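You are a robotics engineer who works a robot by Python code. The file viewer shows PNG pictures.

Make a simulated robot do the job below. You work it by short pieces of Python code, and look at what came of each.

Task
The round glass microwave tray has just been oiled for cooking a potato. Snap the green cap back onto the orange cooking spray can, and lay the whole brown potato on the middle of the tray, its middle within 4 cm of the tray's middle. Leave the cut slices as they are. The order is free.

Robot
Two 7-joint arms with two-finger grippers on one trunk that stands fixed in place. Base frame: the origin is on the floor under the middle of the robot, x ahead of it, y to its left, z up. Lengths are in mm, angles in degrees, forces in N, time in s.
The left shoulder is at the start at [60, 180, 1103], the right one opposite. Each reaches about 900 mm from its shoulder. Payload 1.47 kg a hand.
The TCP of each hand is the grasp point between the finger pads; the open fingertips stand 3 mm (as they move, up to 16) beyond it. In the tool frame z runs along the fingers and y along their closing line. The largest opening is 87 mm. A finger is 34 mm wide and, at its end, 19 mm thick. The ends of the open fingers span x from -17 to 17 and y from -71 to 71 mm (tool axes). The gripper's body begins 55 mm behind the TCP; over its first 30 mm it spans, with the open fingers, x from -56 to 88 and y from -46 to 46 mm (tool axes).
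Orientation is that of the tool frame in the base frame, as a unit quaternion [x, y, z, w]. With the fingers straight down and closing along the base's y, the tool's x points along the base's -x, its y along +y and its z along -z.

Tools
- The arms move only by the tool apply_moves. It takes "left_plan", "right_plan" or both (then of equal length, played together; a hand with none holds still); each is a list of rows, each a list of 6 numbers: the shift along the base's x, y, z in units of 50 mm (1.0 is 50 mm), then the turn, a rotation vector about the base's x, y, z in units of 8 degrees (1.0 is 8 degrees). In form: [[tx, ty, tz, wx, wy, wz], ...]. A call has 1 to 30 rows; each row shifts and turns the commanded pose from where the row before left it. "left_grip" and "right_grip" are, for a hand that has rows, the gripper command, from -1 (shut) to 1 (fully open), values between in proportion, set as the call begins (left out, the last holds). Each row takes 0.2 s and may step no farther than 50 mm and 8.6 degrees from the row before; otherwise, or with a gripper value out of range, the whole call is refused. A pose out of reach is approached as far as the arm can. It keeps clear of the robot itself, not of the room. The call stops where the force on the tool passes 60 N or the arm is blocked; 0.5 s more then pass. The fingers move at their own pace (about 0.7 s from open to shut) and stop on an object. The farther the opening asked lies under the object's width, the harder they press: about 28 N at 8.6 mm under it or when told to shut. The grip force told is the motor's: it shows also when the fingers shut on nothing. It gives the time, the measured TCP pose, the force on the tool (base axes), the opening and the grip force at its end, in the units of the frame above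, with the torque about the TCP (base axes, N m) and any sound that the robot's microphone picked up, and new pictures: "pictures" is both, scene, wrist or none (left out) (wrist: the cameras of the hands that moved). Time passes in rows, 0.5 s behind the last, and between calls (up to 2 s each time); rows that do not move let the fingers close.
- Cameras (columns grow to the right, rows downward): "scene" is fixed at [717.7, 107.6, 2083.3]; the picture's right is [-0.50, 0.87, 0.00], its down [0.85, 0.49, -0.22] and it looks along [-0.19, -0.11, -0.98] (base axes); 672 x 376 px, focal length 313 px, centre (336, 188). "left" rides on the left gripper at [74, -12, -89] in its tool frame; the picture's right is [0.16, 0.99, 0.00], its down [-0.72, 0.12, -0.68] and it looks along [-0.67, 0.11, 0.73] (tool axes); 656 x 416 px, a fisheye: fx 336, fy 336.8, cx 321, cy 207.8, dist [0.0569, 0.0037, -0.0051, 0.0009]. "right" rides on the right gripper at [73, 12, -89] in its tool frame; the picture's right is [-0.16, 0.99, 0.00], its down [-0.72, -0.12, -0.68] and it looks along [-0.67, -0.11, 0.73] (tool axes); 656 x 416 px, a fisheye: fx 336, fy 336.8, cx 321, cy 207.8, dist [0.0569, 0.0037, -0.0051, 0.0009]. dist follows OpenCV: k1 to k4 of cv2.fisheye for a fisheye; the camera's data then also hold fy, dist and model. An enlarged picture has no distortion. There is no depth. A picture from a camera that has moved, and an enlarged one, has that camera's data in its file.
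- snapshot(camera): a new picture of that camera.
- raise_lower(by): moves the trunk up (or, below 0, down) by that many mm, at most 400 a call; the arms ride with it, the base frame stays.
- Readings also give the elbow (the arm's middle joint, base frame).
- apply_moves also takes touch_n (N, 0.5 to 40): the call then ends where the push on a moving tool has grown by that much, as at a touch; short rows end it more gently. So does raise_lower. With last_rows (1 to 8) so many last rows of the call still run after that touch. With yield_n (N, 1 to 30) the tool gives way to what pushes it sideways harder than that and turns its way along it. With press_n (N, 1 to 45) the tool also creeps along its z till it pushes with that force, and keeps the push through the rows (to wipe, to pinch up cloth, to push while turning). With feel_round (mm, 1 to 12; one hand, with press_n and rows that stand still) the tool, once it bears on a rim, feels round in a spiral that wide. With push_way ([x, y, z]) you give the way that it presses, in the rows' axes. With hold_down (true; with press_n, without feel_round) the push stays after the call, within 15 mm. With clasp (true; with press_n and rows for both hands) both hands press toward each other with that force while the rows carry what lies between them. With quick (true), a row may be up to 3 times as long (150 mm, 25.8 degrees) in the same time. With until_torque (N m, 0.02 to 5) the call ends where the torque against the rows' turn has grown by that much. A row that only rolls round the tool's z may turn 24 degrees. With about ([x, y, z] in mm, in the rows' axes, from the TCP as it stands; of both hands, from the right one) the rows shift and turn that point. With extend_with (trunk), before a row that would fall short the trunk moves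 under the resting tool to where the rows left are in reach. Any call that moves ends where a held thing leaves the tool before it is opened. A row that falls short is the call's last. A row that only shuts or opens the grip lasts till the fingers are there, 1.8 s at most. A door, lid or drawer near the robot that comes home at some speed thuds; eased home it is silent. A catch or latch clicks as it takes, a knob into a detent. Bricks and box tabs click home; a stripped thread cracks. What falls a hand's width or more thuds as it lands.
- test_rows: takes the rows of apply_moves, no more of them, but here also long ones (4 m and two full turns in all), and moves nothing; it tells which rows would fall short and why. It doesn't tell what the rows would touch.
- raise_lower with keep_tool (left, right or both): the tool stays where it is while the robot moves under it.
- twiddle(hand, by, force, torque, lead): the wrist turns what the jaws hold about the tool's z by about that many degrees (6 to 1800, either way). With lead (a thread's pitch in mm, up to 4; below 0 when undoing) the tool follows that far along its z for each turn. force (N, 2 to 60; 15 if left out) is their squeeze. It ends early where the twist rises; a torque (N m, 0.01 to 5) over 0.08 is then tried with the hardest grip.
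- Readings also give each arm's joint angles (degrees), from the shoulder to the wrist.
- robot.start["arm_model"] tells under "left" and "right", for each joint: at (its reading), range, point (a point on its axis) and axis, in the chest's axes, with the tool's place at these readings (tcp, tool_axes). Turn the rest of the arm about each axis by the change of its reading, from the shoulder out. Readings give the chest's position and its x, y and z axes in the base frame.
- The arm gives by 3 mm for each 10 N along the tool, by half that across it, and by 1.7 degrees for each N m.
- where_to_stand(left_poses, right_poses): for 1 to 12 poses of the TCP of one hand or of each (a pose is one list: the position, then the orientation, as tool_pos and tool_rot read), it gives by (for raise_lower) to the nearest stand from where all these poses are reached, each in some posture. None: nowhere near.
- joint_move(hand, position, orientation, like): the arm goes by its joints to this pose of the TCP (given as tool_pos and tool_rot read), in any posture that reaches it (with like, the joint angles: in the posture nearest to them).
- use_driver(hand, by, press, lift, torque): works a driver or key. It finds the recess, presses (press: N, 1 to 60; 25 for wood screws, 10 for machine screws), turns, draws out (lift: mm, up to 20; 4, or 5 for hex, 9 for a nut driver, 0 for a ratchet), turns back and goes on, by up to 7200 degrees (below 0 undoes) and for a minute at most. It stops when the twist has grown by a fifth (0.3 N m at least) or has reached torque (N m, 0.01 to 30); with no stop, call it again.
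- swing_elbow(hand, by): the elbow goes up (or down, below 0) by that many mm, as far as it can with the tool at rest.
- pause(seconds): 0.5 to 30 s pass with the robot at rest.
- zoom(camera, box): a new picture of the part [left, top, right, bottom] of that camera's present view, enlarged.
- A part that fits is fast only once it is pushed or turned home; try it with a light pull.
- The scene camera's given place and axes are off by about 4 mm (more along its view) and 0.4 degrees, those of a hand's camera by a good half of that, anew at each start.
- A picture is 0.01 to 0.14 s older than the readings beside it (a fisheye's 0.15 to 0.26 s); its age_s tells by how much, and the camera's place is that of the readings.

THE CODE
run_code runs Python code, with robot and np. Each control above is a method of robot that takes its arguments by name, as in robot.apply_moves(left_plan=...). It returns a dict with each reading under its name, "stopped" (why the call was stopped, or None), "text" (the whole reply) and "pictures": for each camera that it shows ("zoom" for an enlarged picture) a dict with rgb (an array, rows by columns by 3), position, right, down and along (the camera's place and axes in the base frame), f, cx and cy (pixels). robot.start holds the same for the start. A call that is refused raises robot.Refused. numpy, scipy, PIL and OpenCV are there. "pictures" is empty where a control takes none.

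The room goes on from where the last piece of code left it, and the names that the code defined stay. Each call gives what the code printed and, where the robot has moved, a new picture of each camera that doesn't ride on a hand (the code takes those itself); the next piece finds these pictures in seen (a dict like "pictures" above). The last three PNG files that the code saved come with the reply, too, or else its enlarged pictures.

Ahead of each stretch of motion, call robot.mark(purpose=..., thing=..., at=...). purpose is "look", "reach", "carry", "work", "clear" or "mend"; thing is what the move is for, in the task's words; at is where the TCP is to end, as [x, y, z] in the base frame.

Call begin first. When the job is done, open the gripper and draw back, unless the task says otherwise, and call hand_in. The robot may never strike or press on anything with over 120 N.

Request:
begin()

```text
The code runs in /workdir/runs/start0.
time: 0.0
left_tool_pos: [463.4, 43.2, 1275.7]
left_tool_rot: [0.0, 1.0, 0.0, 0.0]
left_force: [-0.3, -0.4, 0.0]
left_torque: [-0.01, 0.04, 0.01]
left_gripper_width: 87.0
left_finger_force: 0.0
left_joint angles: [-30.2, 16.8, 2.6, 86.8, -17.5, 87.8, 35.2]
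left_elbow: [180.0, 227.8, 1445.4]
right_tool_pos: [426.0, -356.2, 1206.3]
right_tool_rot: [0.0, 1.0, 0.0, 0.001]
right_force: [0.4, -0.5, 0.0]
right_torque: [0.01, 0.0, -0.03]
right_gripper_width: 87.0
right_finger_force: 0.0
right_joint angles: [6.0, -0.6, -3.9, 101.5, -20.4, 76.4, -5.5]
right_elbow: [90.8, -310.7, 1442.4]
trunk travel left (down, up): [-102.0, 128.0]
chest position: [30.0, 0.2, 1102.2]
chest axes: [[1.0, 0.0, 0.0], [0.0, 1.0, 0.0], [0.0, 0.0, 1.0]]
at 0 s; pictures: scene
```

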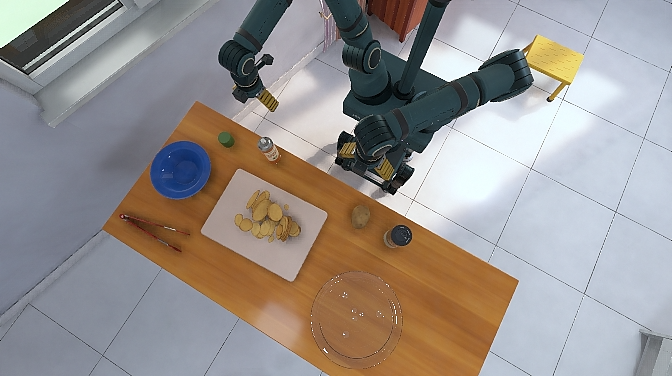

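```python
from PIL import Image
print(robot.start.keys())
for k,v in robot.start.items():
    if k not in('pictures','text'): print(k,v)
p=robot.start['pictures']['scene']; print({k:v for k,v in p.items() if k!='rgb'})
z1=robot.zoom(camera='scene',box=[200,110,312,180])
z2=robot.zoom(camera='scene',box=[330,190,442,260])
z3=robot.zoom(camera='scene',box=[270,256,450,376])
for z in (z1,z2,z3):
    print({k:(v if k!='rgb' else v.shape) for k,v in z['pictures']['zoom'].items()})
```

```text
dict_keys(['stopped', 'text', 'time', 'left_tool_pos', 'left_tool_rot', 'left_force', 'left_torque', 'left_gripper_width', 'left_finger_force', 'left_joint angles', 'left_elbow', 'right_tool_pos', 'right_tool_rot', 'right_force', 'right_torque', 'right_gripper_width', 'right_finger_force', 'right_joint angles', 'right_elbow', 'trunk travel left (down, up)', 'chest position', 'chest axes', 'pictures', 'arm_model'])
stopped None
time 0.0
left_tool_pos [463.4, 43.2, 1275.7]
left_tool_rot [0.0, 1.0, 0.0, 0.0]
left_force [-0.3, -0.4, 0.0]
left_torque [-0.01, 0.04, 0.01]
left_gripper_width 87.0
left_finger_force 0.0
left_joint angles [-30.2, 16.8, 2.6, 86.8, -17.5, 87.8, 35.2]
left_elbow [180.0, 227.8, 1445.4]
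right_tool_pos [426.0, -356.2, 1206.3]
right_tool_rot [0.0, 1.0, 0.0, 0.001]
right_force [0.4, -0.5, 0.0]
right_torque [0.01, 0.0, -0.03]
right_gripper_width 87.0
right_finger_force 0.0
right_joint angles [6.0, -0.6, -3.9, 101.5, -20.4, 76.4, -5.5]
right_elbow [90.8, -310.7, 1442.4]
trunk travel left (down, up) [-102.0, 128.0]
chest position [30.0, 0.2, 1102.2]
chest axes [[1.0, 0.0, 0.0], [0.0, 1.0, 0.0], [0.0, 0.0, 1.0]]
arm_model {'left': {'at': [-30.19, 16.78, 2.64, 86.78, -17.54, 87.76, 35.23], 'range': [[-129.0, 129.0], [-84.0, 118.0], [-147.0, 147.0], [2.0, 147.0], [-164.0, 164.0], [-115.0, 115.0], [-172.0, 172.0]], 'point': [[30.0, 122.9, -155.6], [30.0, 179.7, 0.0], [57.3, 200.6, 103.7], [151.0, 227.5, 342.0], [246.4, 173.9, 373.6], [432.9, 42.2, 364.7], [433.0, 42.2, 294.7]], 'axis': [[0.0, 0.3429, 0.9394], [0.5028, 0.812, -0.2964], [-0.2496, -0.1919, -0.9492], [0.5404, 0.7857, -0.301], [-0.8163, 0.5764, 0.039], [0.5768, 0.8169, 0.0001], [-0.0002, 0.0, 1.0]], 'slides': [False, False, False, False, False, False, False], 'tcp': [433.0, 42.2, 172.3], 'tool_axes': [[-1.0, -0.0001, -0.0002], [-0.0001, 1.0, 0.0], [0.0002, 0.0, -1.0]]}, 'right': {'at': [6.03, -0.59, -3.86, 101.47, -20.37, 76.41, -5.53], 'range': [[-129.0, 129.0], [-84.0, 118.0], [-147.0, 147.0], [2.0, 147.0], [-164.0, 164.0], [-115.0, 115.0], [-172.0, 172.0]], 'point': [[30.0, -122.9, -155.6], [30.0, -179.7, 0.0], [28.9, -217.0, 102.6], [63.2, -310.3, 340.2], [174.2, -334.2, 349.1], [395.3, -355.6, 295.4], [395.3, -355.5, 225.4]], 'axis': [[0.0, 0.3429, -0.9394], [0.105, 0.9342, 0.341], [-0.0102, -0.3419, 0.9397], [0.1717, 0.9252, 0.3385], [0.9675, -0.0936, -0.235], [0.0963, 0.9954, 0.0001], [0.0, 0.0001, -1.0]], 'slides': [False, False, False, False, False, False, False], 'tcp': [395.3, -355.5, 103.0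], 'tool_axes': [[-1.0, -0.0001, 0.0], [-0.0001, 1.0, 0.0001], [0.0, 0.0001, -1.0]]}}
{'position': array([ 717.7,  107.6, 2083.3]), 'right': array([-0.4977,  0.8674,  0.    ]), 'down': array([ 0.8461,  0.4855, -0.2201]), 'along': array([-0.1909, -0.1096, -0.9755]), 'f': 312.8, 'cx': 336.0, 'cy': 188.0, 'age_s': 0.023}
{'position': array([ 717.7,  107.6, 2083.3]), 'right': array([-0.4977,  0.8674,  0.    ]), 'down': array([ 0.8461,  0.4855, -0.2201]), 'along': array([-0.1909, -0.1096, -0.9755]), 'f': 1680.3, 'cx': 765.7, 'cy': 419.0, 'age_s': 0.023, 'rgb': (376, 672, 3)}
{'position': array([ 717.7,  107.6, 2083.3]), 'right': array([-0.4977,  0.8674,  0.    ]), 'down': array([ 0.8461,  0.4855, -0.2201]), 'along': array([-0.1909, -0.1096, -0.9755]), 'f': 1680.3, 'cx': 67.4, 'cy': -10.7, 'age_s': 0.023, 'rgb': (376, 672, 3)}
{'position': array([ 717.7,  107.6, 2083.3]), 'right': array([-0.4977,  0.8674,  0.    ]), 'down': array([ 0.8461,  0.4855, -0.2201]), 'along': array([-0.1909, -0.1096, -0.9755]), 'f': 980.2, 'cx': 260.8, 'cy': -213.1, 'age_s': 0.023, 'rgb': (376, 672, 3)}
at 0 s; pictures: 002_zoom.png, 003_zoom.png, 004_zoom.png
```

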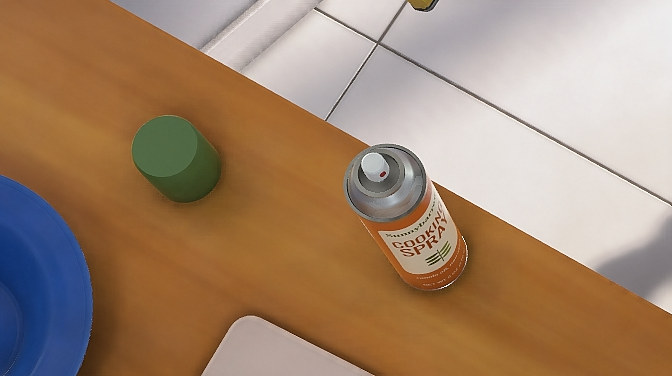

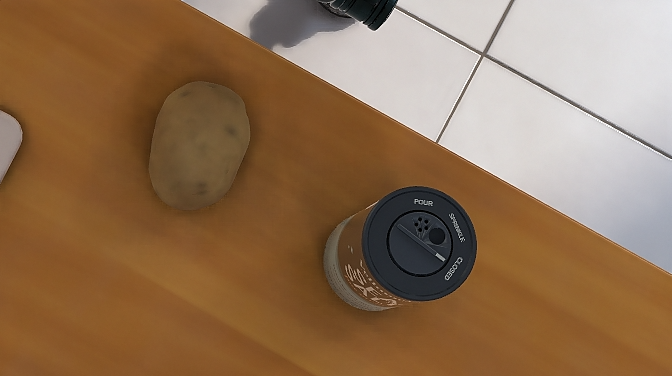

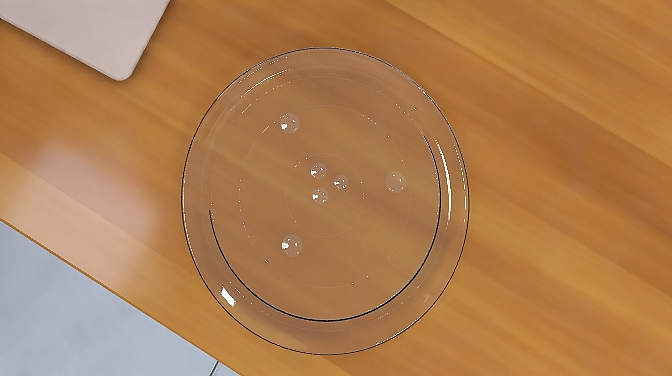

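```python
S0=robot.start['pictures']['scene']
Zcan=z1['pictures']['zoom'];Zpot=z2['pictures']['zoom'];Ztray=z3['pictures']['zoom']
L0=robot.snapshot(camera='left')['pictures']['left']
R0=robot.snapshot(camera='right')['pictures']['right']
for n,p in (('L0',L0),('R0',R0)):
    print({k:v for k,v in p.items() if k!='rgb'})
    Image.fromarray(p['rgb']).resize((1312,832),Image.LANCZOS).save(n+'.png')
Image.fromarray(S0['rgb']).resize((1344,752),Image.LANCZOS).save('S0.png')
```

```text
{'position': array([ 388.9,   31.3, 1365.2]), 'right': array([-1.577e-01,  9.875e-01,  2.000e-04]), 'down': array([0.7241, 0.1156, 0.6799]), 'along': array([ 0.6713,  0.1073, -0.7334]), 'f': 336.0, 'cx': 321.0, 'cy': 207.8, 'fy': 336.8, 'dist': array([ 0.0569,  0.0037, -0.0051,  0.0009]), 'model': 'fisheye', 'age_s': 0.241}
{'position': array([ 353.5, -343.4, 1296.7]), 'right': array([1.582e-01, 9.874e-01, 1.000e-04]), 'down': array([ 0.7237, -0.1161,  0.6803]), 'along': array([ 0.6717, -0.1075, -0.7329]), 'f': 336.0, 'cx': 321.0, 'cy': 207.8, 'fy': 336.8, 'dist': array([ 0.0569,  0.0037, -0.0051,  0.0009]), 'model': 'fisheye', 'age_s': 0.223}
at 0 s; pictures: L0.png, R0.png, S0.png
```

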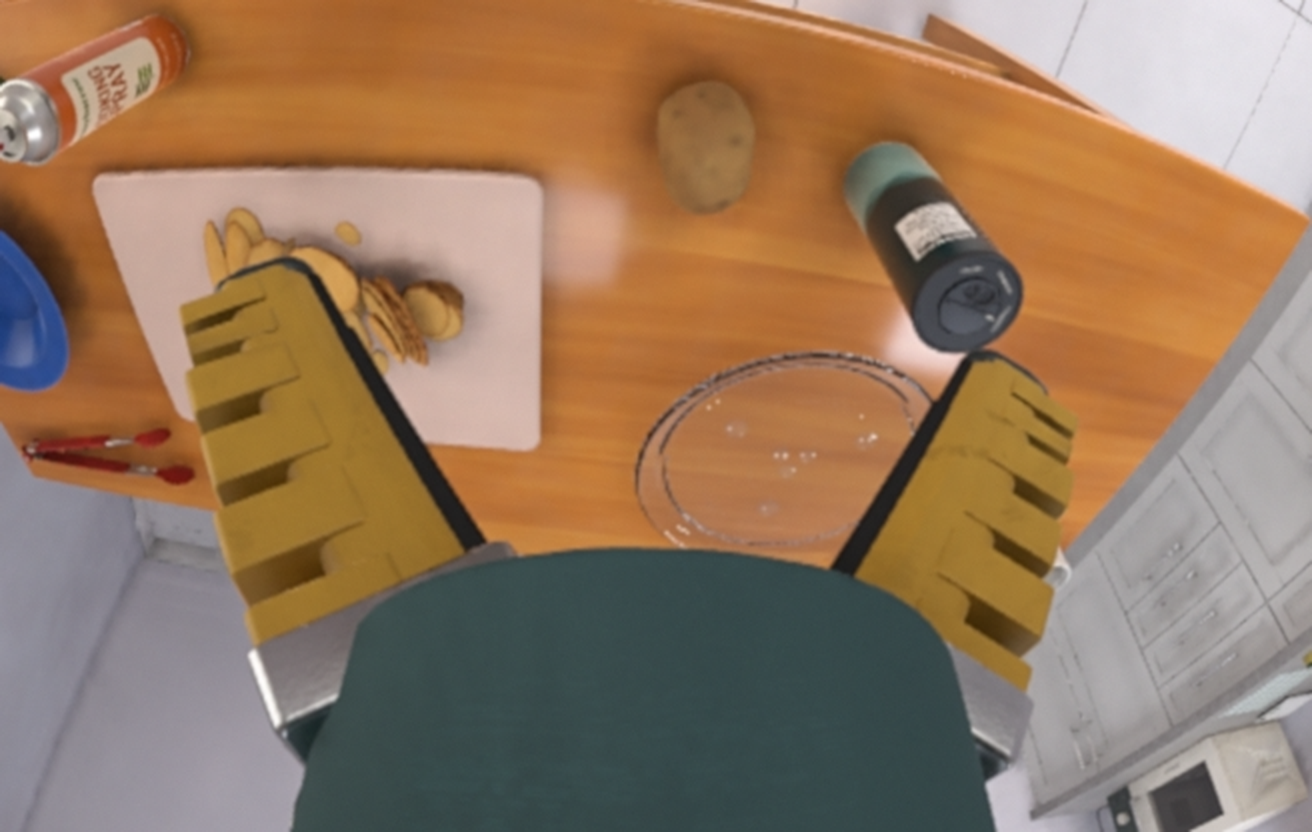

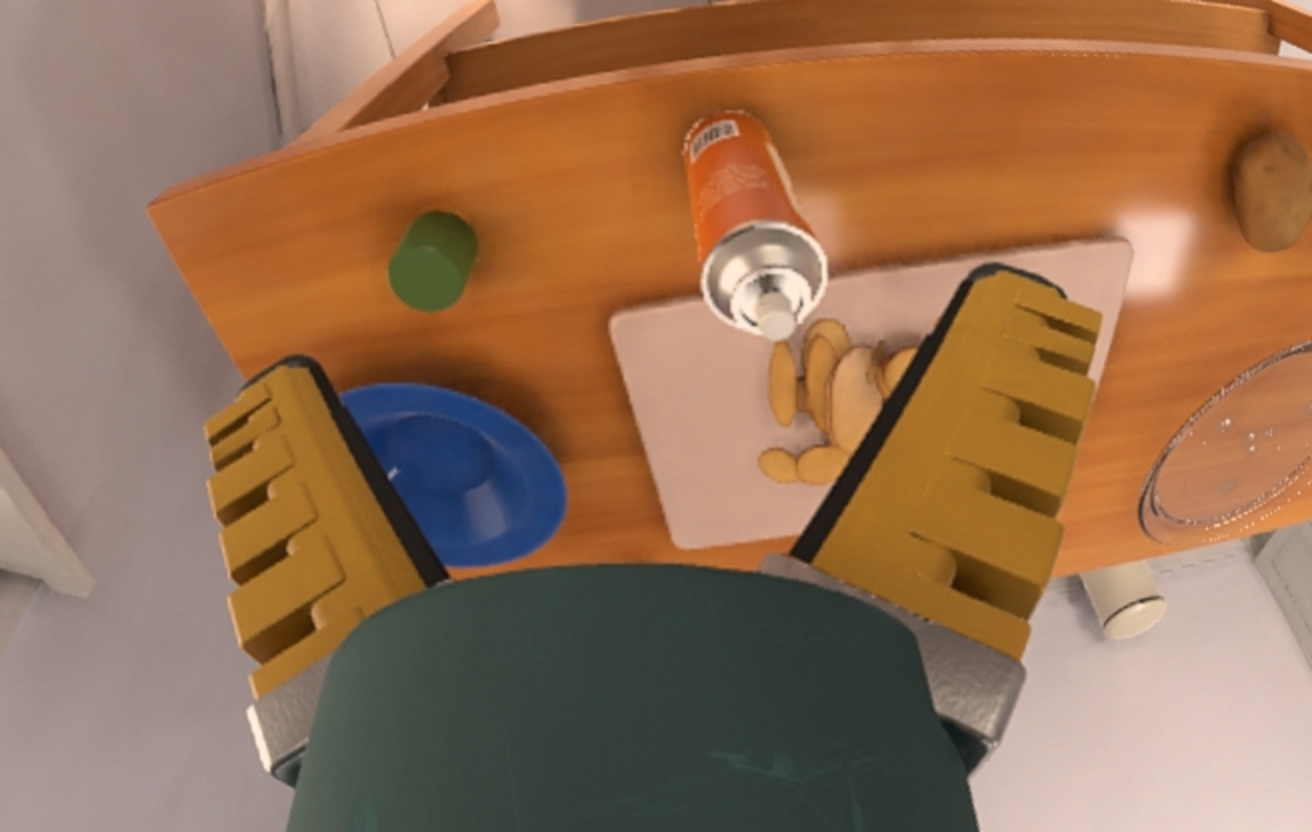

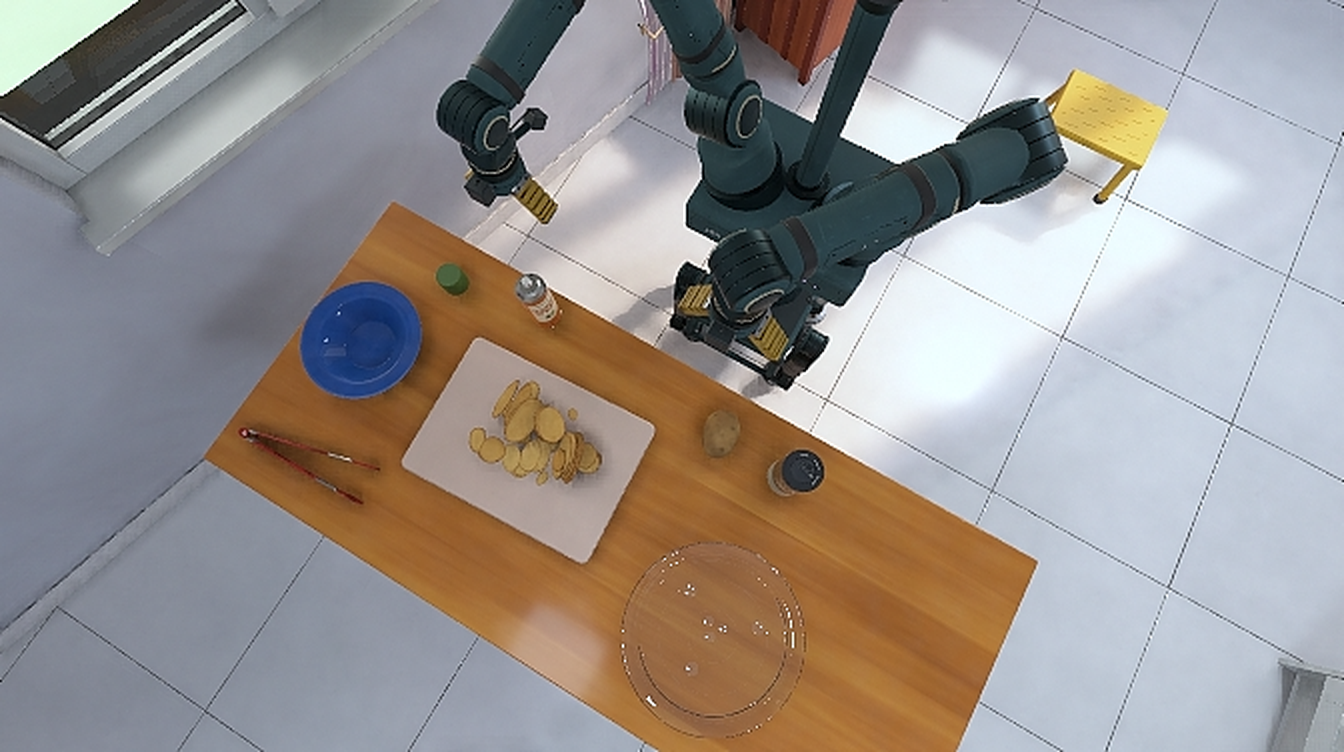

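```python
import cv2
from scipy.spatial.transform import Rotation as Rot
from scipy.optimize import least_squares
def ray(p,u,v):
    if p.get('model')=='fisheye':
        K=np.array([[p['f'],0,p['cx']],[0,p['fy'],p['cy']],[0,0,1]])
        x,y=cv2.fisheye.undistortPoints(np.array([[[u,v]]],float),K,np.array(p['dist'],float))[0,0]
    else:
        x=(u-p['cx'])/p['f'];y=(v-p['cy'])/p.get('fy',p['f'])
    d=x*np.array(p['right'])+y*np.array(p['down'])+np.array(p['along'])
    return np.array(p['position'],float),d/np.linalg.norm(d)
def proj(p,P):
    P=np.atleast_2d(P)-np.array(p['position'])
    c=np.stack([P@p['right'],P@p['down'],P@p['along']],1)
    if p.get('model')=='fisheye':
        r=np.hypot(c[:,0],c[:,1]);th=np.arctan2(r,c[:,2]);k=p['dist']
        td=th*(1+k[0]*th**2+k[1]*th**4+k[2]*th**6+k[3]*th**8)
        return np.stack([p['cx']+p['f']*td*c[:,0]/r,p['cy']+p['fy']*td*c[:,1]/r],1)
    return np.stack([p['cx']+p['f']*c[:,0]/c[:,2],p['cy']+p.get('fy',p['f'])*c[:,1]/c[:,2]],1)
def onz(p,u,v,z):
    o,d=ray(p,u,v);return o+d*(z-o[2])/d[2]
def tri(*obs):
    A=np.zeros((3,3));b=np.zeros(3);rs=[ray(*o) for o in obs]
    for o,d in rs:
        M=np.eye(3)-np.outer(d,d);A+=M;b+=M@o
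    P=np.linalg.solve(A,b)
    return P.round(1),[round(float(np.linalg.norm(np.cross(P-o,d))),1) for o,d in rs]
print('cap top',tri((Zcan,165,146),(R0,426/2,276/2)))
print('nozzle',tri((Zcan,372,162),(R0,777/2,324/2)))
print('potato',tri((Zpot,199,145),(R0,1275/2,190/2),(L0,706/2,146/2)))
print('tray',tri((Ztray,326,183),(L0,792/2,461/2)))
print('table corner',tri((S0,394/2,202/2),(R0,148/2,208/2)))
print('table corner',tri((S0,1037/2,562/2),(L0,1308/2,216/2)))
print('board corner',tri((S0,479/2,338/2),(R0,612/2,316/2),(L0,96/2,177/2)))
print('board corner',tri((S0,655/2,428/2),(R0,1130/2,241/2),(L0,538/2,180/2)))
print('shaker top',tri((Zpot,420,243),(L0,968/2,303/2)))
a=robot.zoom(camera='right',box=[165,90,270,170])['pictures']['zoom']
b=robot.zoom(camera='right',box=[300,45,460,180])['pictures']['zoom']
c=robot.zoom(camera='left',box=[295,30,415,115])['pictures']['zoom']
Rcap,Rcan,Lpot=a,b,c
for z in (a,b,c): print({k:v for k,v in z.items() if k!='rgb'})
```

```text
cap top (array([ 535.7, -501.8,  946.5]), [5.5, 5.5])
nozzle (array([ 504.5, -309.5, 1083.9]), [6.8, 6.8])
potato (array([543.6, 105.4, 919.5]), [6.8, 3.7, 5.2])
tray (array([850.1, 264. , 901.7]), [4.1, 4.1])
table corner (array([ 453.7, -701.1,  917.6]), [4.8, 4.8])
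table corner (array([452.6, 733.7, 877. ]), [1.1, 1.1])
board corner (array([ 611.2, -399. ,  905.4]), [8.3, 7.8, 0.7])
board corner (array([594. ,  -9.5, 901. ]), [7.7, 5.2, 3.7])
shaker top (array([ 550.6,  251.8, 1058.7]), [4.8, 4.8])
{'position': array([ 353.5, -343.4, 1296.7]), 'right': array([1.582e-01, 9.874e-01, 1.000e-04]), 'down': array([ 0.7237, -0.1161,  0.6803]), 'along': array([ 0.6717, -0.1075, -0.7329]), 'f': 1826.3, 'cx': 935.7, 'cy': 784.0, 'age_s': 0.223}
{'position': array([ 353.5, -343.4, 1296.7]), 'right': array([1.582e-01, 9.874e-01, 1.000e-04]), 'down': array([ 0.7237, -0.1161,  0.6803]), 'along': array([ 0.6717, -0.1075, -0.7329]), 'f': 1229.7, 'cx': 82.3, 'cy': 713.8, 'age_s': 0.223}
{'position': array([ 388.9,   31.3, 1365.2]), 'right': array([-1.577e-01,  9.875e-01,  2.000e-04]), 'down': array([0.7241, 0.1156, 0.6799]), 'along': array([ 0.6713,  0.1073, -0.7334]), 'f': 1662.9, 'cx': 139.5, 'cy': 1049.6, 'age_s': 0.241}
at 0 s; pictures: 007_zoom.png, 008_zoom.png, 009_zoom.png
```

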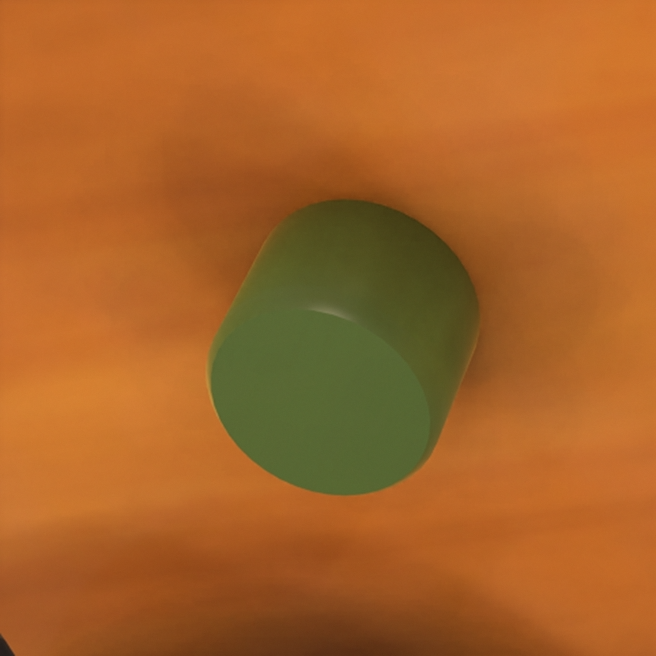

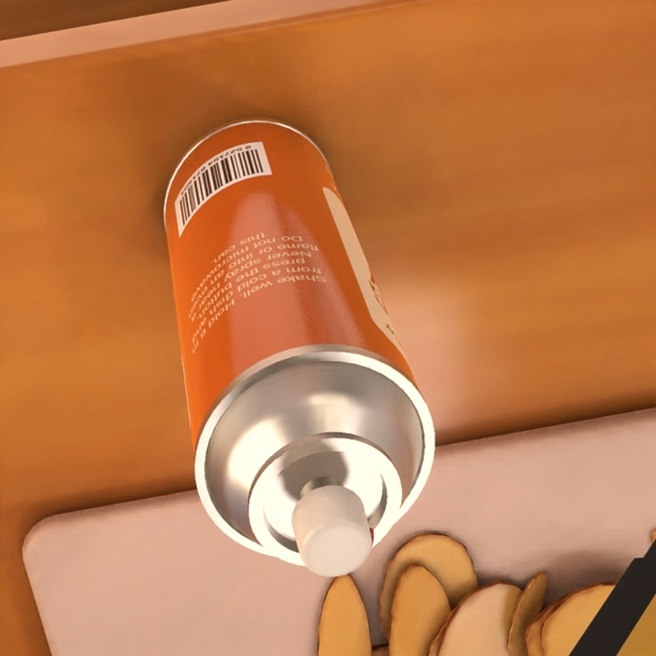

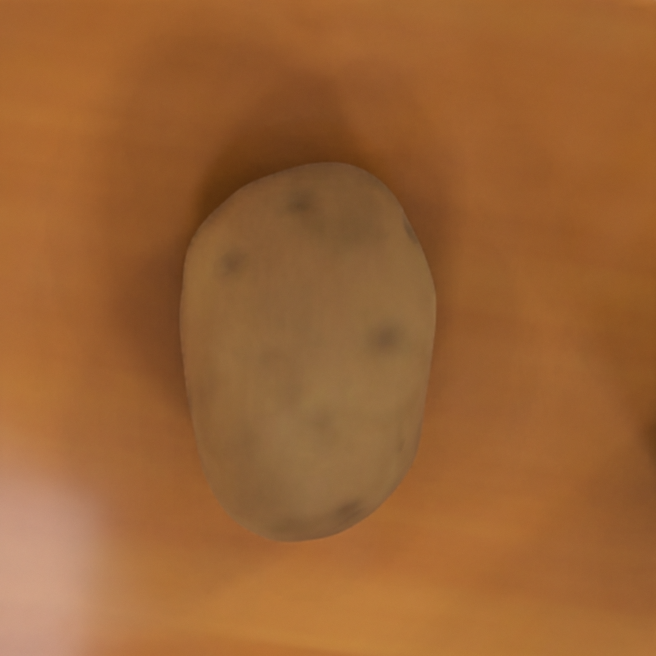

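```python
Lcan=robot.zoom(camera='left',box=[0,0,120,120])['pictures']['zoom']
Rpot=robot.zoom(camera='right',box=[550,45,656,151])['pictures']['zoom']
Ltray=robot.zoom(camera='left',box=[305,150,495,290])['pictures']['zoom']
for z in (Lcan,Rpot,Ltray): print({k:v for k,v in z.items() if k!='rgb'})
```

```text
{'position': array([ 388.9,   31.3, 1365.2]), 'right': array([-1.577e-01,  9.875e-01,  2.000e-04]), 'down': array([0.7241, 0.1156, 0.6799]), 'along': array([ 0.6713,  0.1073, -0.7334]), 'f': 770.0, 'cx': 1178.7, 'cy': 822.3, 'age_s': 0.241}
{'position': array([ 353.5, -343.4, 1296.7]), 'right': array([1.582e-01, 9.874e-01, 1.000e-04]), 'down': array([ 0.7237, -0.1161,  0.6803]), 'along': array([ 0.6717, -0.1075, -0.7329]), 'f': 866.7, 'cx': -685.6, 'cy': 737.8, 'age_s': 0.223}
{'position': array([ 388.9,   31.3, 1365.2]), 'right': array([-1.577e-01,  9.875e-01,  2.000e-04]), 'down': array([0.7241, 0.1156, 0.6799]), 'along': array([ 0.6713,  0.1073, -0.7334]), 'f': 1060.9, 'cx': 51.0, 'cy': 284.7, 'age_s': 0.241}
at 0 s; pictures: 010_zoom.png, 011_zoom.png, 012_zoom.png
```

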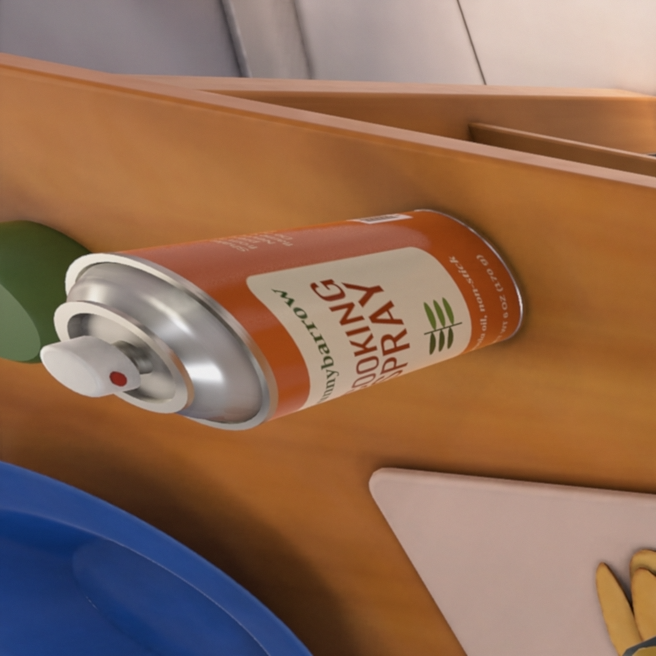

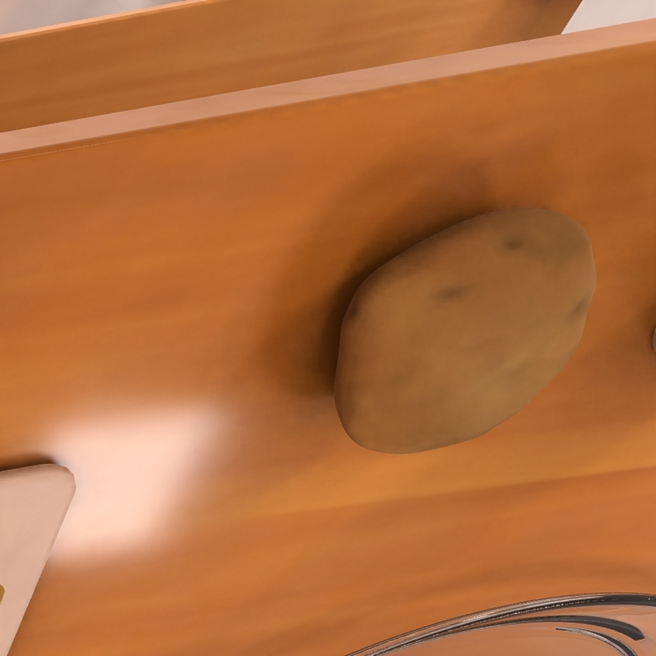

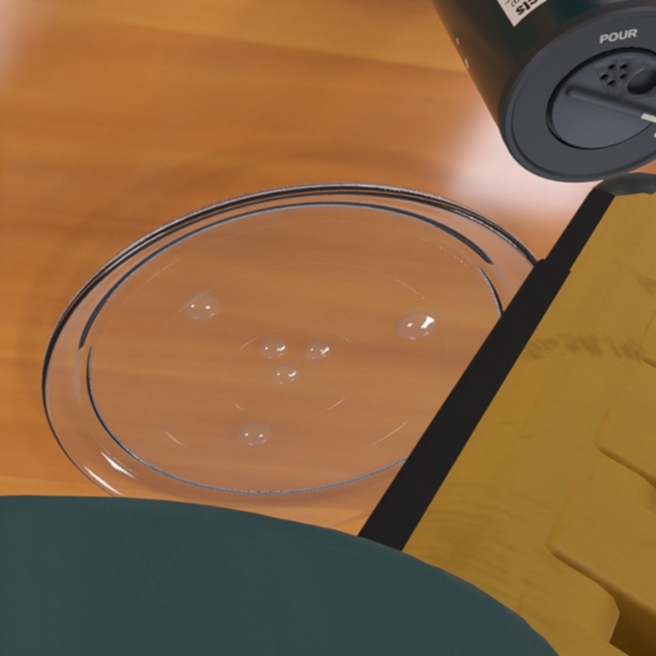

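```python
def adj(p,x):
    q=dict(p);R=Rot.from_rotvec(np.radians(x[3:6])).as_matrix()
    q['position']=np.array(p['position'])+x[:3]
    for k in('right','down','along'): q[k]=R@np.array(p[k])
    return q
feats={
'A':[('L',Lpot,299,203),('R',Rpot,514,243)],
'B':[('L',Lpot,233,263),('R',Rpot,448,293)],
'C':[('L',Lpot,385,337),('R',Rpot,579,309),('S',Zpot,231,130)],
'D':[('L',Lpot,348,511),('S',Zpot,200,188)],
'red':[('L',Lcan,118,379),('S',Zcan,383,173),('R',Rcan,372,535)],
'noz':[('L',Lcan,70,369),('S',Zcan,371,162),('R',Rcan,335,550)],
't1':[('L',Ltray,202,306),('S',Ztray,290,124)],
't2':[('L',Ltray,416,326),('S',Ztray,396,182)],
't3':[('L',Ltray,255,435),('S',Ztray,292,245)],
'b1':[('L',Lcan,374,473),('S',Zcan,243,318),('R',Rcan,30,527)],
'b2':[('L',L0,268.5,90),('R',Rpot,70,469),('S',Zpot,20,124)],
'tc':[('S',S0,196.7,101),('R',R0,74,104)],
'pour':[('L',Ltray,618,36),('S',Zpot,423,203)],
}
names=list(feats)
P0=np.array([tri(*[o[1:] for o in feats[n]])[0] for n in names])
ci={'S':0,'L':1,'R':2}
def res(x):
    c=x[:18].reshape(3,6);P=x[18:].reshape(-1,3);r=[]
    r+=list(c[0]/[4,4,7,.4,.4,.4])+list(c[1]/[2.3,2.3,3,.25,.25,.25])+list(c[2]/[2.3,2.3,3,.25,.25,.25])
    for n,Q in zip(names,P):
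        for cn,p,u,v in feats[n]:
            o,d=ray(adj(p,c[ci[cn]]),u,v)
            e=np.cross(Q-o,d)
            r+=list(e/(2.0 if n in('tc','b1','b2') else 0.8))
    return np.array(r)
s=least_squares(res,np.r_[np.zeros(18),P0.ravel()])
C=s.x[:18].reshape(3,6);print(C.round(2),s.cost)
for n,Q,Q0 in zip(names,s.x[18:].reshape(-1,3),P0): print(n,Q.round(1),Q0)
def fitcirc(obs,x0,fix={}):
    def f(x):
        x=x.copy()
        for k,v in fix.items(): x[k]=v
        return [np.linalg.norm(onz(p,u,v,x[2])[:2]-x[:2])-x[3] for p,pts in obs for u,v in pts]
    s=least_squares(f,np.array(x0,float));x=s.x
    for k,v in fix.items(): x[k]=v
    return x.round(1),round(float(np.std(s.fun)),2)
aS=lambda p:adj(p,C[0]);aL=lambda p:adj(p,C[1]);aR=lambda p:adj(p,C[2])
print('cap top',fitcirc([(aR(Rcap),[(211,375),(235,325),(290,308),(360,325),(410,370),(430,425),(410,475),(345,495),(280,478),(230,430)]),(aS(Zcan),[(132,150),(142,125),(168,115),(190,124),(198,145),(187,168),(162,177),(140,168)])],[535,-500,945,26]))
print('can rim',fitcirc([(aR(Rcan),[(195,470),(215,402),(260,360),(330,344),(395,368),(430,415),(434,460),(410,515),(210,515),(250,550)]),(aS(Zcan),[(344,187),(356,157),(388,144),(415,156),(426,180),(415,209),(383,222),(355,210)]),(aL(Lcan),[(66,280),(100,253),(170,273),(240,330),(275,395),(245,429)])],[505,-310,1050,28]))
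print('can base',fitcirc([(aR(Rcan),[(164,210),(180,165),(210,134),(255,118),(300,132),(328,165)]),(aS(Zcan),[(467,250),(462,273),(445,287),(425,291),(408,283)]),(aL(Lcan),[(420,209),(460,220),(500,255),(523,305),(515,335)])],[505,-310,895,28]))
print('cap base',fitcirc([(aR(Rcap),[(275,230),(305,207),(345,199),(400,212),(450,250),(475,295),(478,335)]),(aS(Zcan),[(220,165),(217,184),(203,198),(185,202),(168,197)])],[535,-500,895,28]))
print('tray rim',fitcirc([(aL(Ltray),[(42,390),(70,310),(150,235),(250,192),(340,183),(450,203),(520,243),(100,485)]),(aS(Ztray),[(181,200),(325,47),(468,205),(325,355),(222,94),(428,310)])],[850,264,915,160]))
```

```text
[[ 1.78 -1.76  0.49 -0.37 -0.17  0.21]
 [ 0.74 -0.23  1.01  0.02 -0.05 -0.07]
 [-1.33  0.82 -1.1  -0.02  0.02  0.14]] 3.3846732042408236
A [506.2  88.8 930.6] [506.9  88.6 931. ]
B [521.6  75.6 931.8] [522.3  75.5 932. ]
C [529.7 115.3 943.4] [529.  119.5 942.2]
D [574.8 116.6 944.2] [571.3 121.4 944.7]
red [ 509.3 -305.2 1079.3] [ 506.9 -301.  1080.9]
noz [ 507.6 -313.7 1083.8] [ 505.1 -309.5 1085.5]
t1 [818.5 192.1 902.1] [814.9 196.8 901.8]
t2 [812.5 326.3 904.2] [810.3 331.8 901.8]
t3 [928.5 257.4 905.8] [925.3 262.  904.7]
b1 [ 616.8 -405.9  899.1] [ 612.5 -400.   903.7]
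b2 [593.9 -14.7 904. ] [592.6 -11.3 903.8]
tc [ 458.4 -728.4  892.9] [ 454.1 -703.   915.9]
pour [ 530.9  236.1 1065.3] [ 528.6  242.3 1061.3]
cap top (array([ 541.8, -510. ,  942.2,   23.8]), 0.42)
can rim (array([ 507.8, -313.1, 1048.6,   27.4]), 0.7)
can base (array([ 507.8, -313.2,  899.4,   27.4]), 0.36)
cap base (array([ 542. , -510.4,  894. ,   25.6]), 0.43)
tray rim (array([864.5, 263. , 915.4, 160. ]), 0.95)
at 0 s; pictures: none, as the robot has not moved
```

```python
Rdown=Rot.from_quat([0,1,0,0])
def ori(yaw=0,tilt=0,roll=0):
    # tilt>0: fingers point forward
    return Rot.from_euler('z',yaw,degrees=True)*Rot.from_euler('y',-tilt,degrees=True)*Rot.from_euler('x',roll,degrees=True)*Rdown
for x in (860,845):
  for t in (0,15,20,25,30,35,40,45):
    r=robot.where_to_stand(left_poses=[[x,261,930]+list(ori(8,t).as_quat())])
    print(x,t,r['text'][:200])
g1=robot.zoom(camera='scene',box=[320,105,440,205])['pictures']['zoom']
g2=robot.zoom(camera='scene',box=[195,30,305,120])['pictures']['zoom']
```

```text
860 0 by: None
860 15 by: None
860 20 by: None
860 25 by: None
860 30 by: None
860 35 by: None
860 40 by: None
860 45 by: None
845 0 by: None
845 15 by: None
845 20 by: None
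845 25 by: None
845 30 by: None
845 35 by: None
845 40 by: 0.0
845 45 by: 0.0
at 0 s; pictures: scene, 029_zoom.png, 030_zoom.png
```

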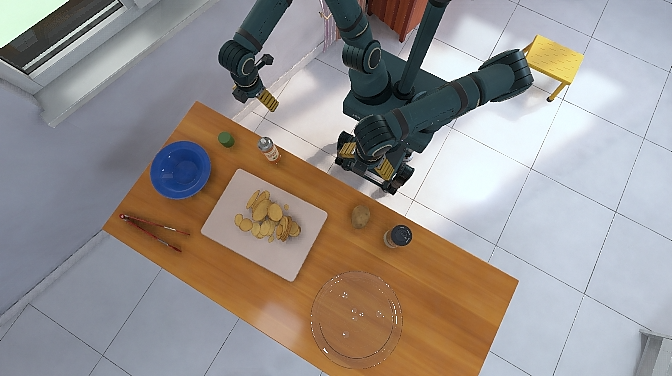

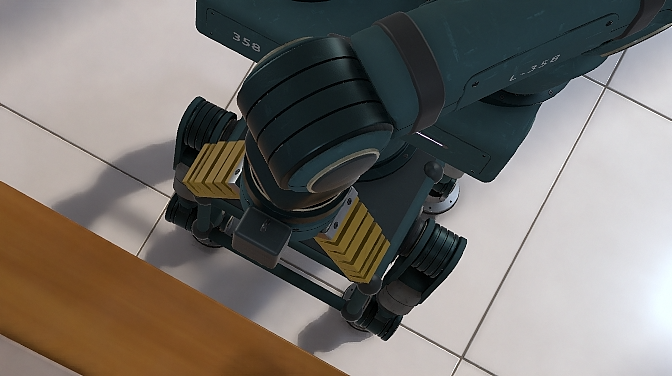

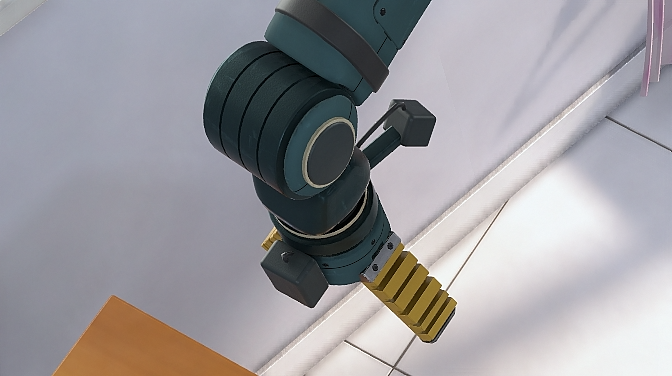

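```python
AM=robot.start['arm_model']
def fk(side,q,chest=np.array([30,0.2,1102.2]),full=False):
    m=AM[side];R=np.eye(3);t=np.zeros(3);pts=[]
    for a0,a,p,ax in zip(m['at'],q,m['point'],m['axis']):
        p=np.array(p);ax=np.array(ax)/np.linalg.norm(ax)
        pts.append(R@p+t+chest)
        Ri=Rot.from_rotvec(ax*np.radians(a-a0)).as_matrix()
        t=t+R@(p-Ri@p);R=R@Ri
    P=R@np.array(m['tcp'])+t+chest;Rt=R@np.array(m['tool_axes']).T
    return (P,Rt,np.array(pts)) if full else (P,Rt)
def ik(side,P,R,q0=None,chest=np.array([30,0.2,1102.2])):
    m=AM[side];q0=np.array(m['at'] if q0 is None else q0,float);lo,hi=np.array(m['range']).T
    def f(q):
        p,Rt=fk(side,q,chest);return np.r_[p-P,10*np.degrees((Rot.from_matrix(Rt)*R.inv()).as_rotvec()),0.01*(q-q0)]
    s=least_squares(f,np.clip(q0,lo+.1,hi-.1),bounds=(lo,hi));return s.x.round(1),np.linalg.norm(s.fun[:3]).round(1)
for t in (20,30,35,40,45,50,60):
    print(t,[(x,)+ik('left',np.array([x,261,930]),ori(6,t)) for x in (860,)],ik('left',np.array([860,261,930]),ori(6,t),chest=np.array([30,0,1060]))[1])
for t in (35,40,45,50,55,60,70):
    print(t,[(x,robot.where_to_stand(left_poses=[[x,258,932]+list(ori(6,t).as_quat())])['by']) for x in (830,840,850,860,870)])
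# potato ellipsoid from silhouettes
sil=[(aL(Lpot),[(180,310),(187,248),(215,207),(265,176),(325,162),(375,180),(413,228),(436,300),(430,380),(415,458),(365,518),(290,541),(235,520),(203,465),(187,390)]),
(aR(Rpot),[(334,395),(343,320),(370,275),(430,237),(510,208),(565,213),(594,260),(585,325),(545,380),(480,432),(400,453),(355,443)]),
(aS(Zpot),[(149,170),(154,125),(168,95),(198,81),(230,89),(246,105),(249,140),(237,180),(215,203),(188,209),(160,198)])]
def fe(x):
    c=x[:3];A=np.diag(1/x[3:6])@Rot.from_euler('z',-x[6],degrees=True).as_matrix();r=[]
    for p,pts in sil:
        for u,v in pts:
            o,d=ray(p,u,v);o2=A@(o-c);d2=A@d;d2/=np.linalg.norm(d2)
            r.append((np.linalg.norm(np.cross(o2,d2))-1)*30)
    return r
s=least_squares(fe,[545,100,920,45,33,25,5]);print(s.x.round(1),np.std(s.fun))
print(np.array([onz(sil[2][0],u,v,s.x[2]) for u,v in sil[2][1]]).round(0)[:,:2].tolist())
t2=robot.zoom(camera='scene',box=[305,265,409,373])['pictures']['zoom']
Rtray=robot.zoom(camera='right',box=[556,165,656,280])['pictures']['zoom']
```

```text
20 [(860, array([  5.9,  81.6,   6.2,  12.3, -27.5,  63.9,   3.4]), np.float64(31.2))] 32.6
30 [(860, array([  5.8,  82.6,   2.3,  12.3, -24.1,  53.5,   3.3]), np.float64(3.6))] 4.4
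35 [(860, array([  5.7,  73.9,  -0.6,  31.8, -25.7,  38.5,   9.1]), np.float64(0.0))] 0.0
40 [(860, array([  5.3,  70. ,  -2.3,  41.8, -29.4,  27.9,  14.5]), np.float64(0.0))] 0.0
45 [(860, array([  4.1,  67.8,  -6. ,  48.6, -32.4,  18.4,  20.4]), np.float64(0.0))] 0.0
50 [(860, array([  1.2,  66.8, -13.2,  53.7, -32.5,   8.9,  26. ]), np.float64(0.0))] 0.0
60 [(860, array([ -5.9,  68.5, -28.8,  60.8, -15.8,  -8.9,  21.9]), np.float64(0.0))] 0.0
35 [(830, 0.0), (840, None), (850, None), (860, None), (870, None)]
40 [(830, 0.0), (840, 0.0), (850, None), (860, None), (870, None)]
45 [(830, 0.0), (840, 0.0), (850, 0.0), (860, 0.0), (870, None)]
50 [(830, 0.0), (840, 0.0), (850, 0.0), (860, 0.0), (870, 0.0)]
55 [(830, 0.0), (840, 0.0), (850, 0.0), (860, 0.0), (870, 0.0)]
60 [(830, 0.0), (840, 0.0), (850, 0.0), (860, 0.0), (870, 0.0)]
70 [(830, -100.0), (840, -100.0), (850, -100.0), (860, -100.0), (870, -100.0)]
[545.8 100.6 921.3  48.2  34.   31.3  14.3] 0.9662191874186846
[[579.0, 80.0], [550.0, 68.0], [526.0, 66.0], [507.0, 79.0], [501.0, 101.0], [505.0, 116.0], [526.0, 130.0], [554.0, 136.0], [576.0, 131.0], [589.0, 117.0], [592.0, 96.0]]
at 0 s; pictures: scene, 067_zoom.png, 068_zoom.png
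```

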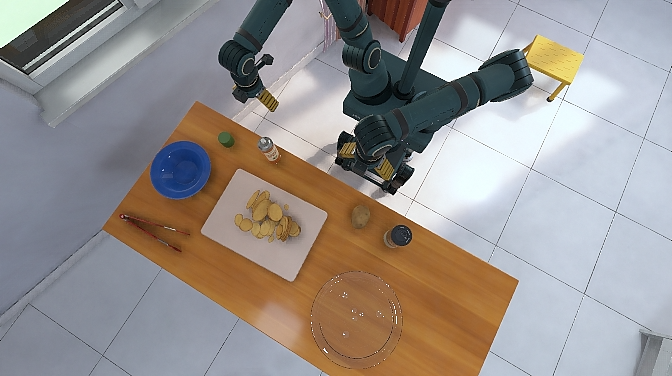

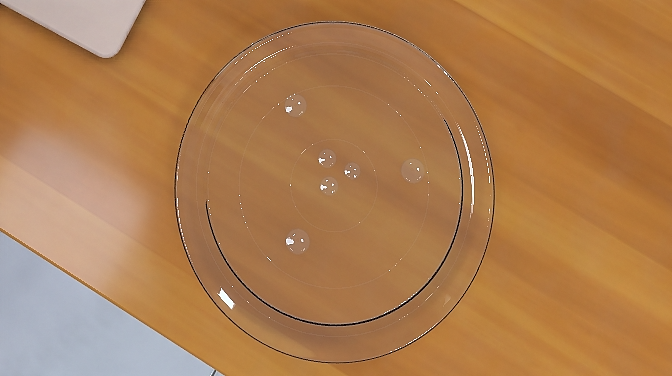

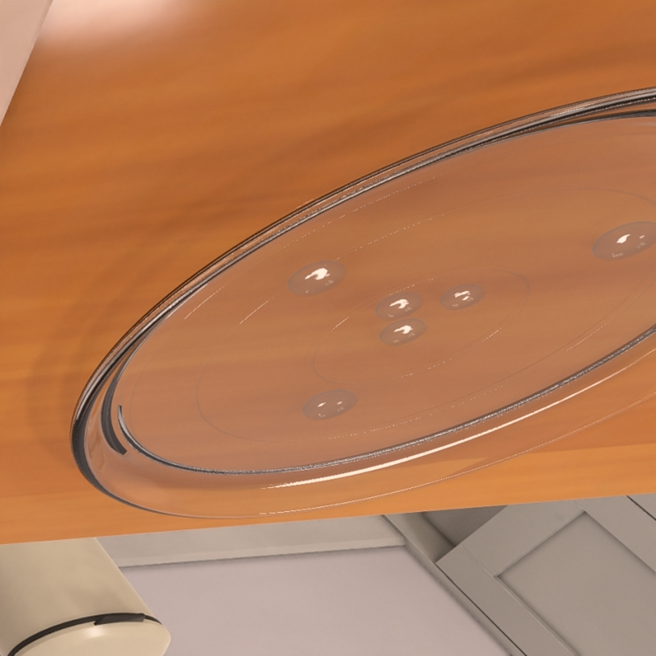

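```python
print('bowl',fitcirc([(aS(S0),[(150,172),(181,141),(211,168),(178,199)]),(aR(R0),[(283,247),(200,191),(240,283),(250,205)])],[700,-600,950,110]))
print('shaker',fitcirc([(aS(Zpot),[(362,243),(420,186),(477,243),(420,301)]),(aL(Ltray),[(500,115),(520,160),(575,182),(640,165),(530,55),(590,14)])],[548,245,1065,37]))
state={'left':robot.start,'right':robot.start}
last=robot.start
def pose(side): return np.array(last[side+'_tool_pos'],float),Rot.from_quat(last[side+'_tool_rot'])
def path_rows(P0,R0_,pts,R1=None,step=35,astep=7,rfrac=(0,1),rad=40,nmin=2):
    # rounded polyline, eased at both ends
    W=[np.array(P0,float)]+[np.array(p,float) for p in pts];D=[W[0]]
    for i in range(1,len(W)-1):
        a,b,c=W[i-1],W[i],W[i+1];r1=min(rad,np.linalg.norm(b-a)/2);r2=min(rad,np.linalg.norm(c-b)/2)
        s_=b+(a-b)/np.linalg.norm(a-b)*r1;e=b+(c-b)/np.linalg.norm(c-b)*r2
        for t in np.linspace(0,1,12): D.append((1-t)**2*s_+2*t*(1-t)*b+t*t*e)
    D.append(W[-1]);D=np.array(D);S=np.r_[0,np.cumsum(np.linalg.norm(np.diff(D,axis=0),axis=1))]
    rv=np.zeros(3) if R1 is None else np.degrees((R1*R0_.inv()).as_rotvec())
    for n in range(nmin,31):
        w=np.minimum(1,np.minimum(np.arange(n)+1,n-np.arange(n))/2.5);u=np.r_[0,np.cumsum(w)]/w.sum()
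        Q=np.stack([np.interp(u*S[-1],S,D[:,k]) for k in range(3)],1)
        ur=np.clip((u-rfrac[0])/(rfrac[1]-rfrac[0]),0,1)
        dp=np.diff(Q,axis=0);dr=np.diff(ur)[:,None]*rv
        if np.linalg.norm(dp,axis=1).max()<=step and np.linalg.norm(dr,axis=1).max()<=astep: break
    return np.c_[dp/50,dr/8].tolist()
def show(r,side):
    print('stopped',r['stopped'],'t',r['time'])
    for k in('tool_pos','tool_rot','force','torque','gripper_width','finger_force','joint angles','elbow'): print(' ',k,r[side+'_'+k])
    print('  chest',r['chest position'],[ (k,r[k]) for k in r if k not in robot.start])
def go(side,pts,R1=None,grip=None,pictures='wrist',pk={},**kw):
    global last
    P,R=pose(side);rows=path_rows(P,R,pts,R1,**pk)
    a={side+'_plan':rows}
    if grip is not None: a[side+'_grip']=grip
    if pictures: a['pictures']=pictures
    last=robot.apply_moves(**a,**kw);show(last,side);return last
def longrows(side,poses):
    P,R=pose(side);rows=[]
    for p,r in poses:
        rows.append(list((np.array(p)-P)/50)+list(np.degrees((r*R.inv()).as_rotvec())/8));P=np.array(p,float);R=r
    return rows
print(robot.test_rows(right_plan=longrows('right',[([542,-510,1000],Rdown),([542,-510,926],Rdown),([542,-510,1130],Rdown),([508,-313,1140],Rdown),([508,-313,1075],Rdown)]))['text'])
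for x,t in ((840,40),(850,40),(860,40),(850,35),(850,43)):
    print(x,t,robot.test_rows(left_plan=longrows('left',[([500,90,1000],ori(14,t)),([538,99,924],ori(14,t)),([560,100,1000],ori(14,t)),([760,110,1030],ori(14,t)),([x,260,1020],ori(8,t)),([x,260,932],ori(8,t))]))['text'])
```

```text
bowl (array([ 732.7, -582.3,  938.6,  115.4]), 0.59)
shaker (array([ 553.1,  245.4, 1064.5,   34.7]), 0.46)
every row is in reach
840 40 every row is in reach
850 40 every row is in reach
860 40 every row is in reach
850 35 every row is in reach
850 43 every row is in reach
at 0 s; pictures: scene
```

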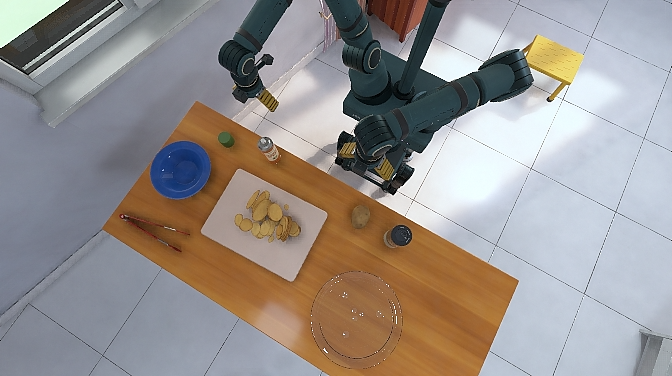

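```python
robot.mark(purpose='reach',thing='green cap',at=[542,-510,926])
r=go('right',[[538,-505,1040],[542,-510,985]],Rdown,grip=1)
R1=r['pictures']['right'];Image.fromarray(R1['rgb']).resize((1312,832),Image.LANCZOS).save('R1.png')
uv=proj(R1,[542,-510,920])[0];print(uv)
R1z=robot.zoom(camera='right',box=[int(uv[0]-85),max(0,int(uv[1]-85)),int(uv[0]+85),max(0,int(uv[1]-85))+170])['pictures']['zoom']
Image.fromarray(R1z['rgb']).save('R1z.png')
```

```text
stopped None t 2.7
  tool_pos [540.3, -510.5, 985.1]
  tool_rot [0.0, 1.0, 0.0, 0.001]
  force [-0.3, -0.1, 0.9]
  torque [0.01, -0.01, 0.01]
  gripper_width 87.0
  finger_force 0.1
  joint angles [24.0, 34.4, -10.3, 79.1, -13.3, 56.9, -25.7]
  elbow [272.7, -373.5, 1331.2]
  chest [29.9, 0.3, 1102.2] [("right joints allow a turn about the tool's z of", [240.0, -160.0])]
[320.64601887 106.82351829]
at 3 s; pictures: scene, R1.png, R1z.png
```

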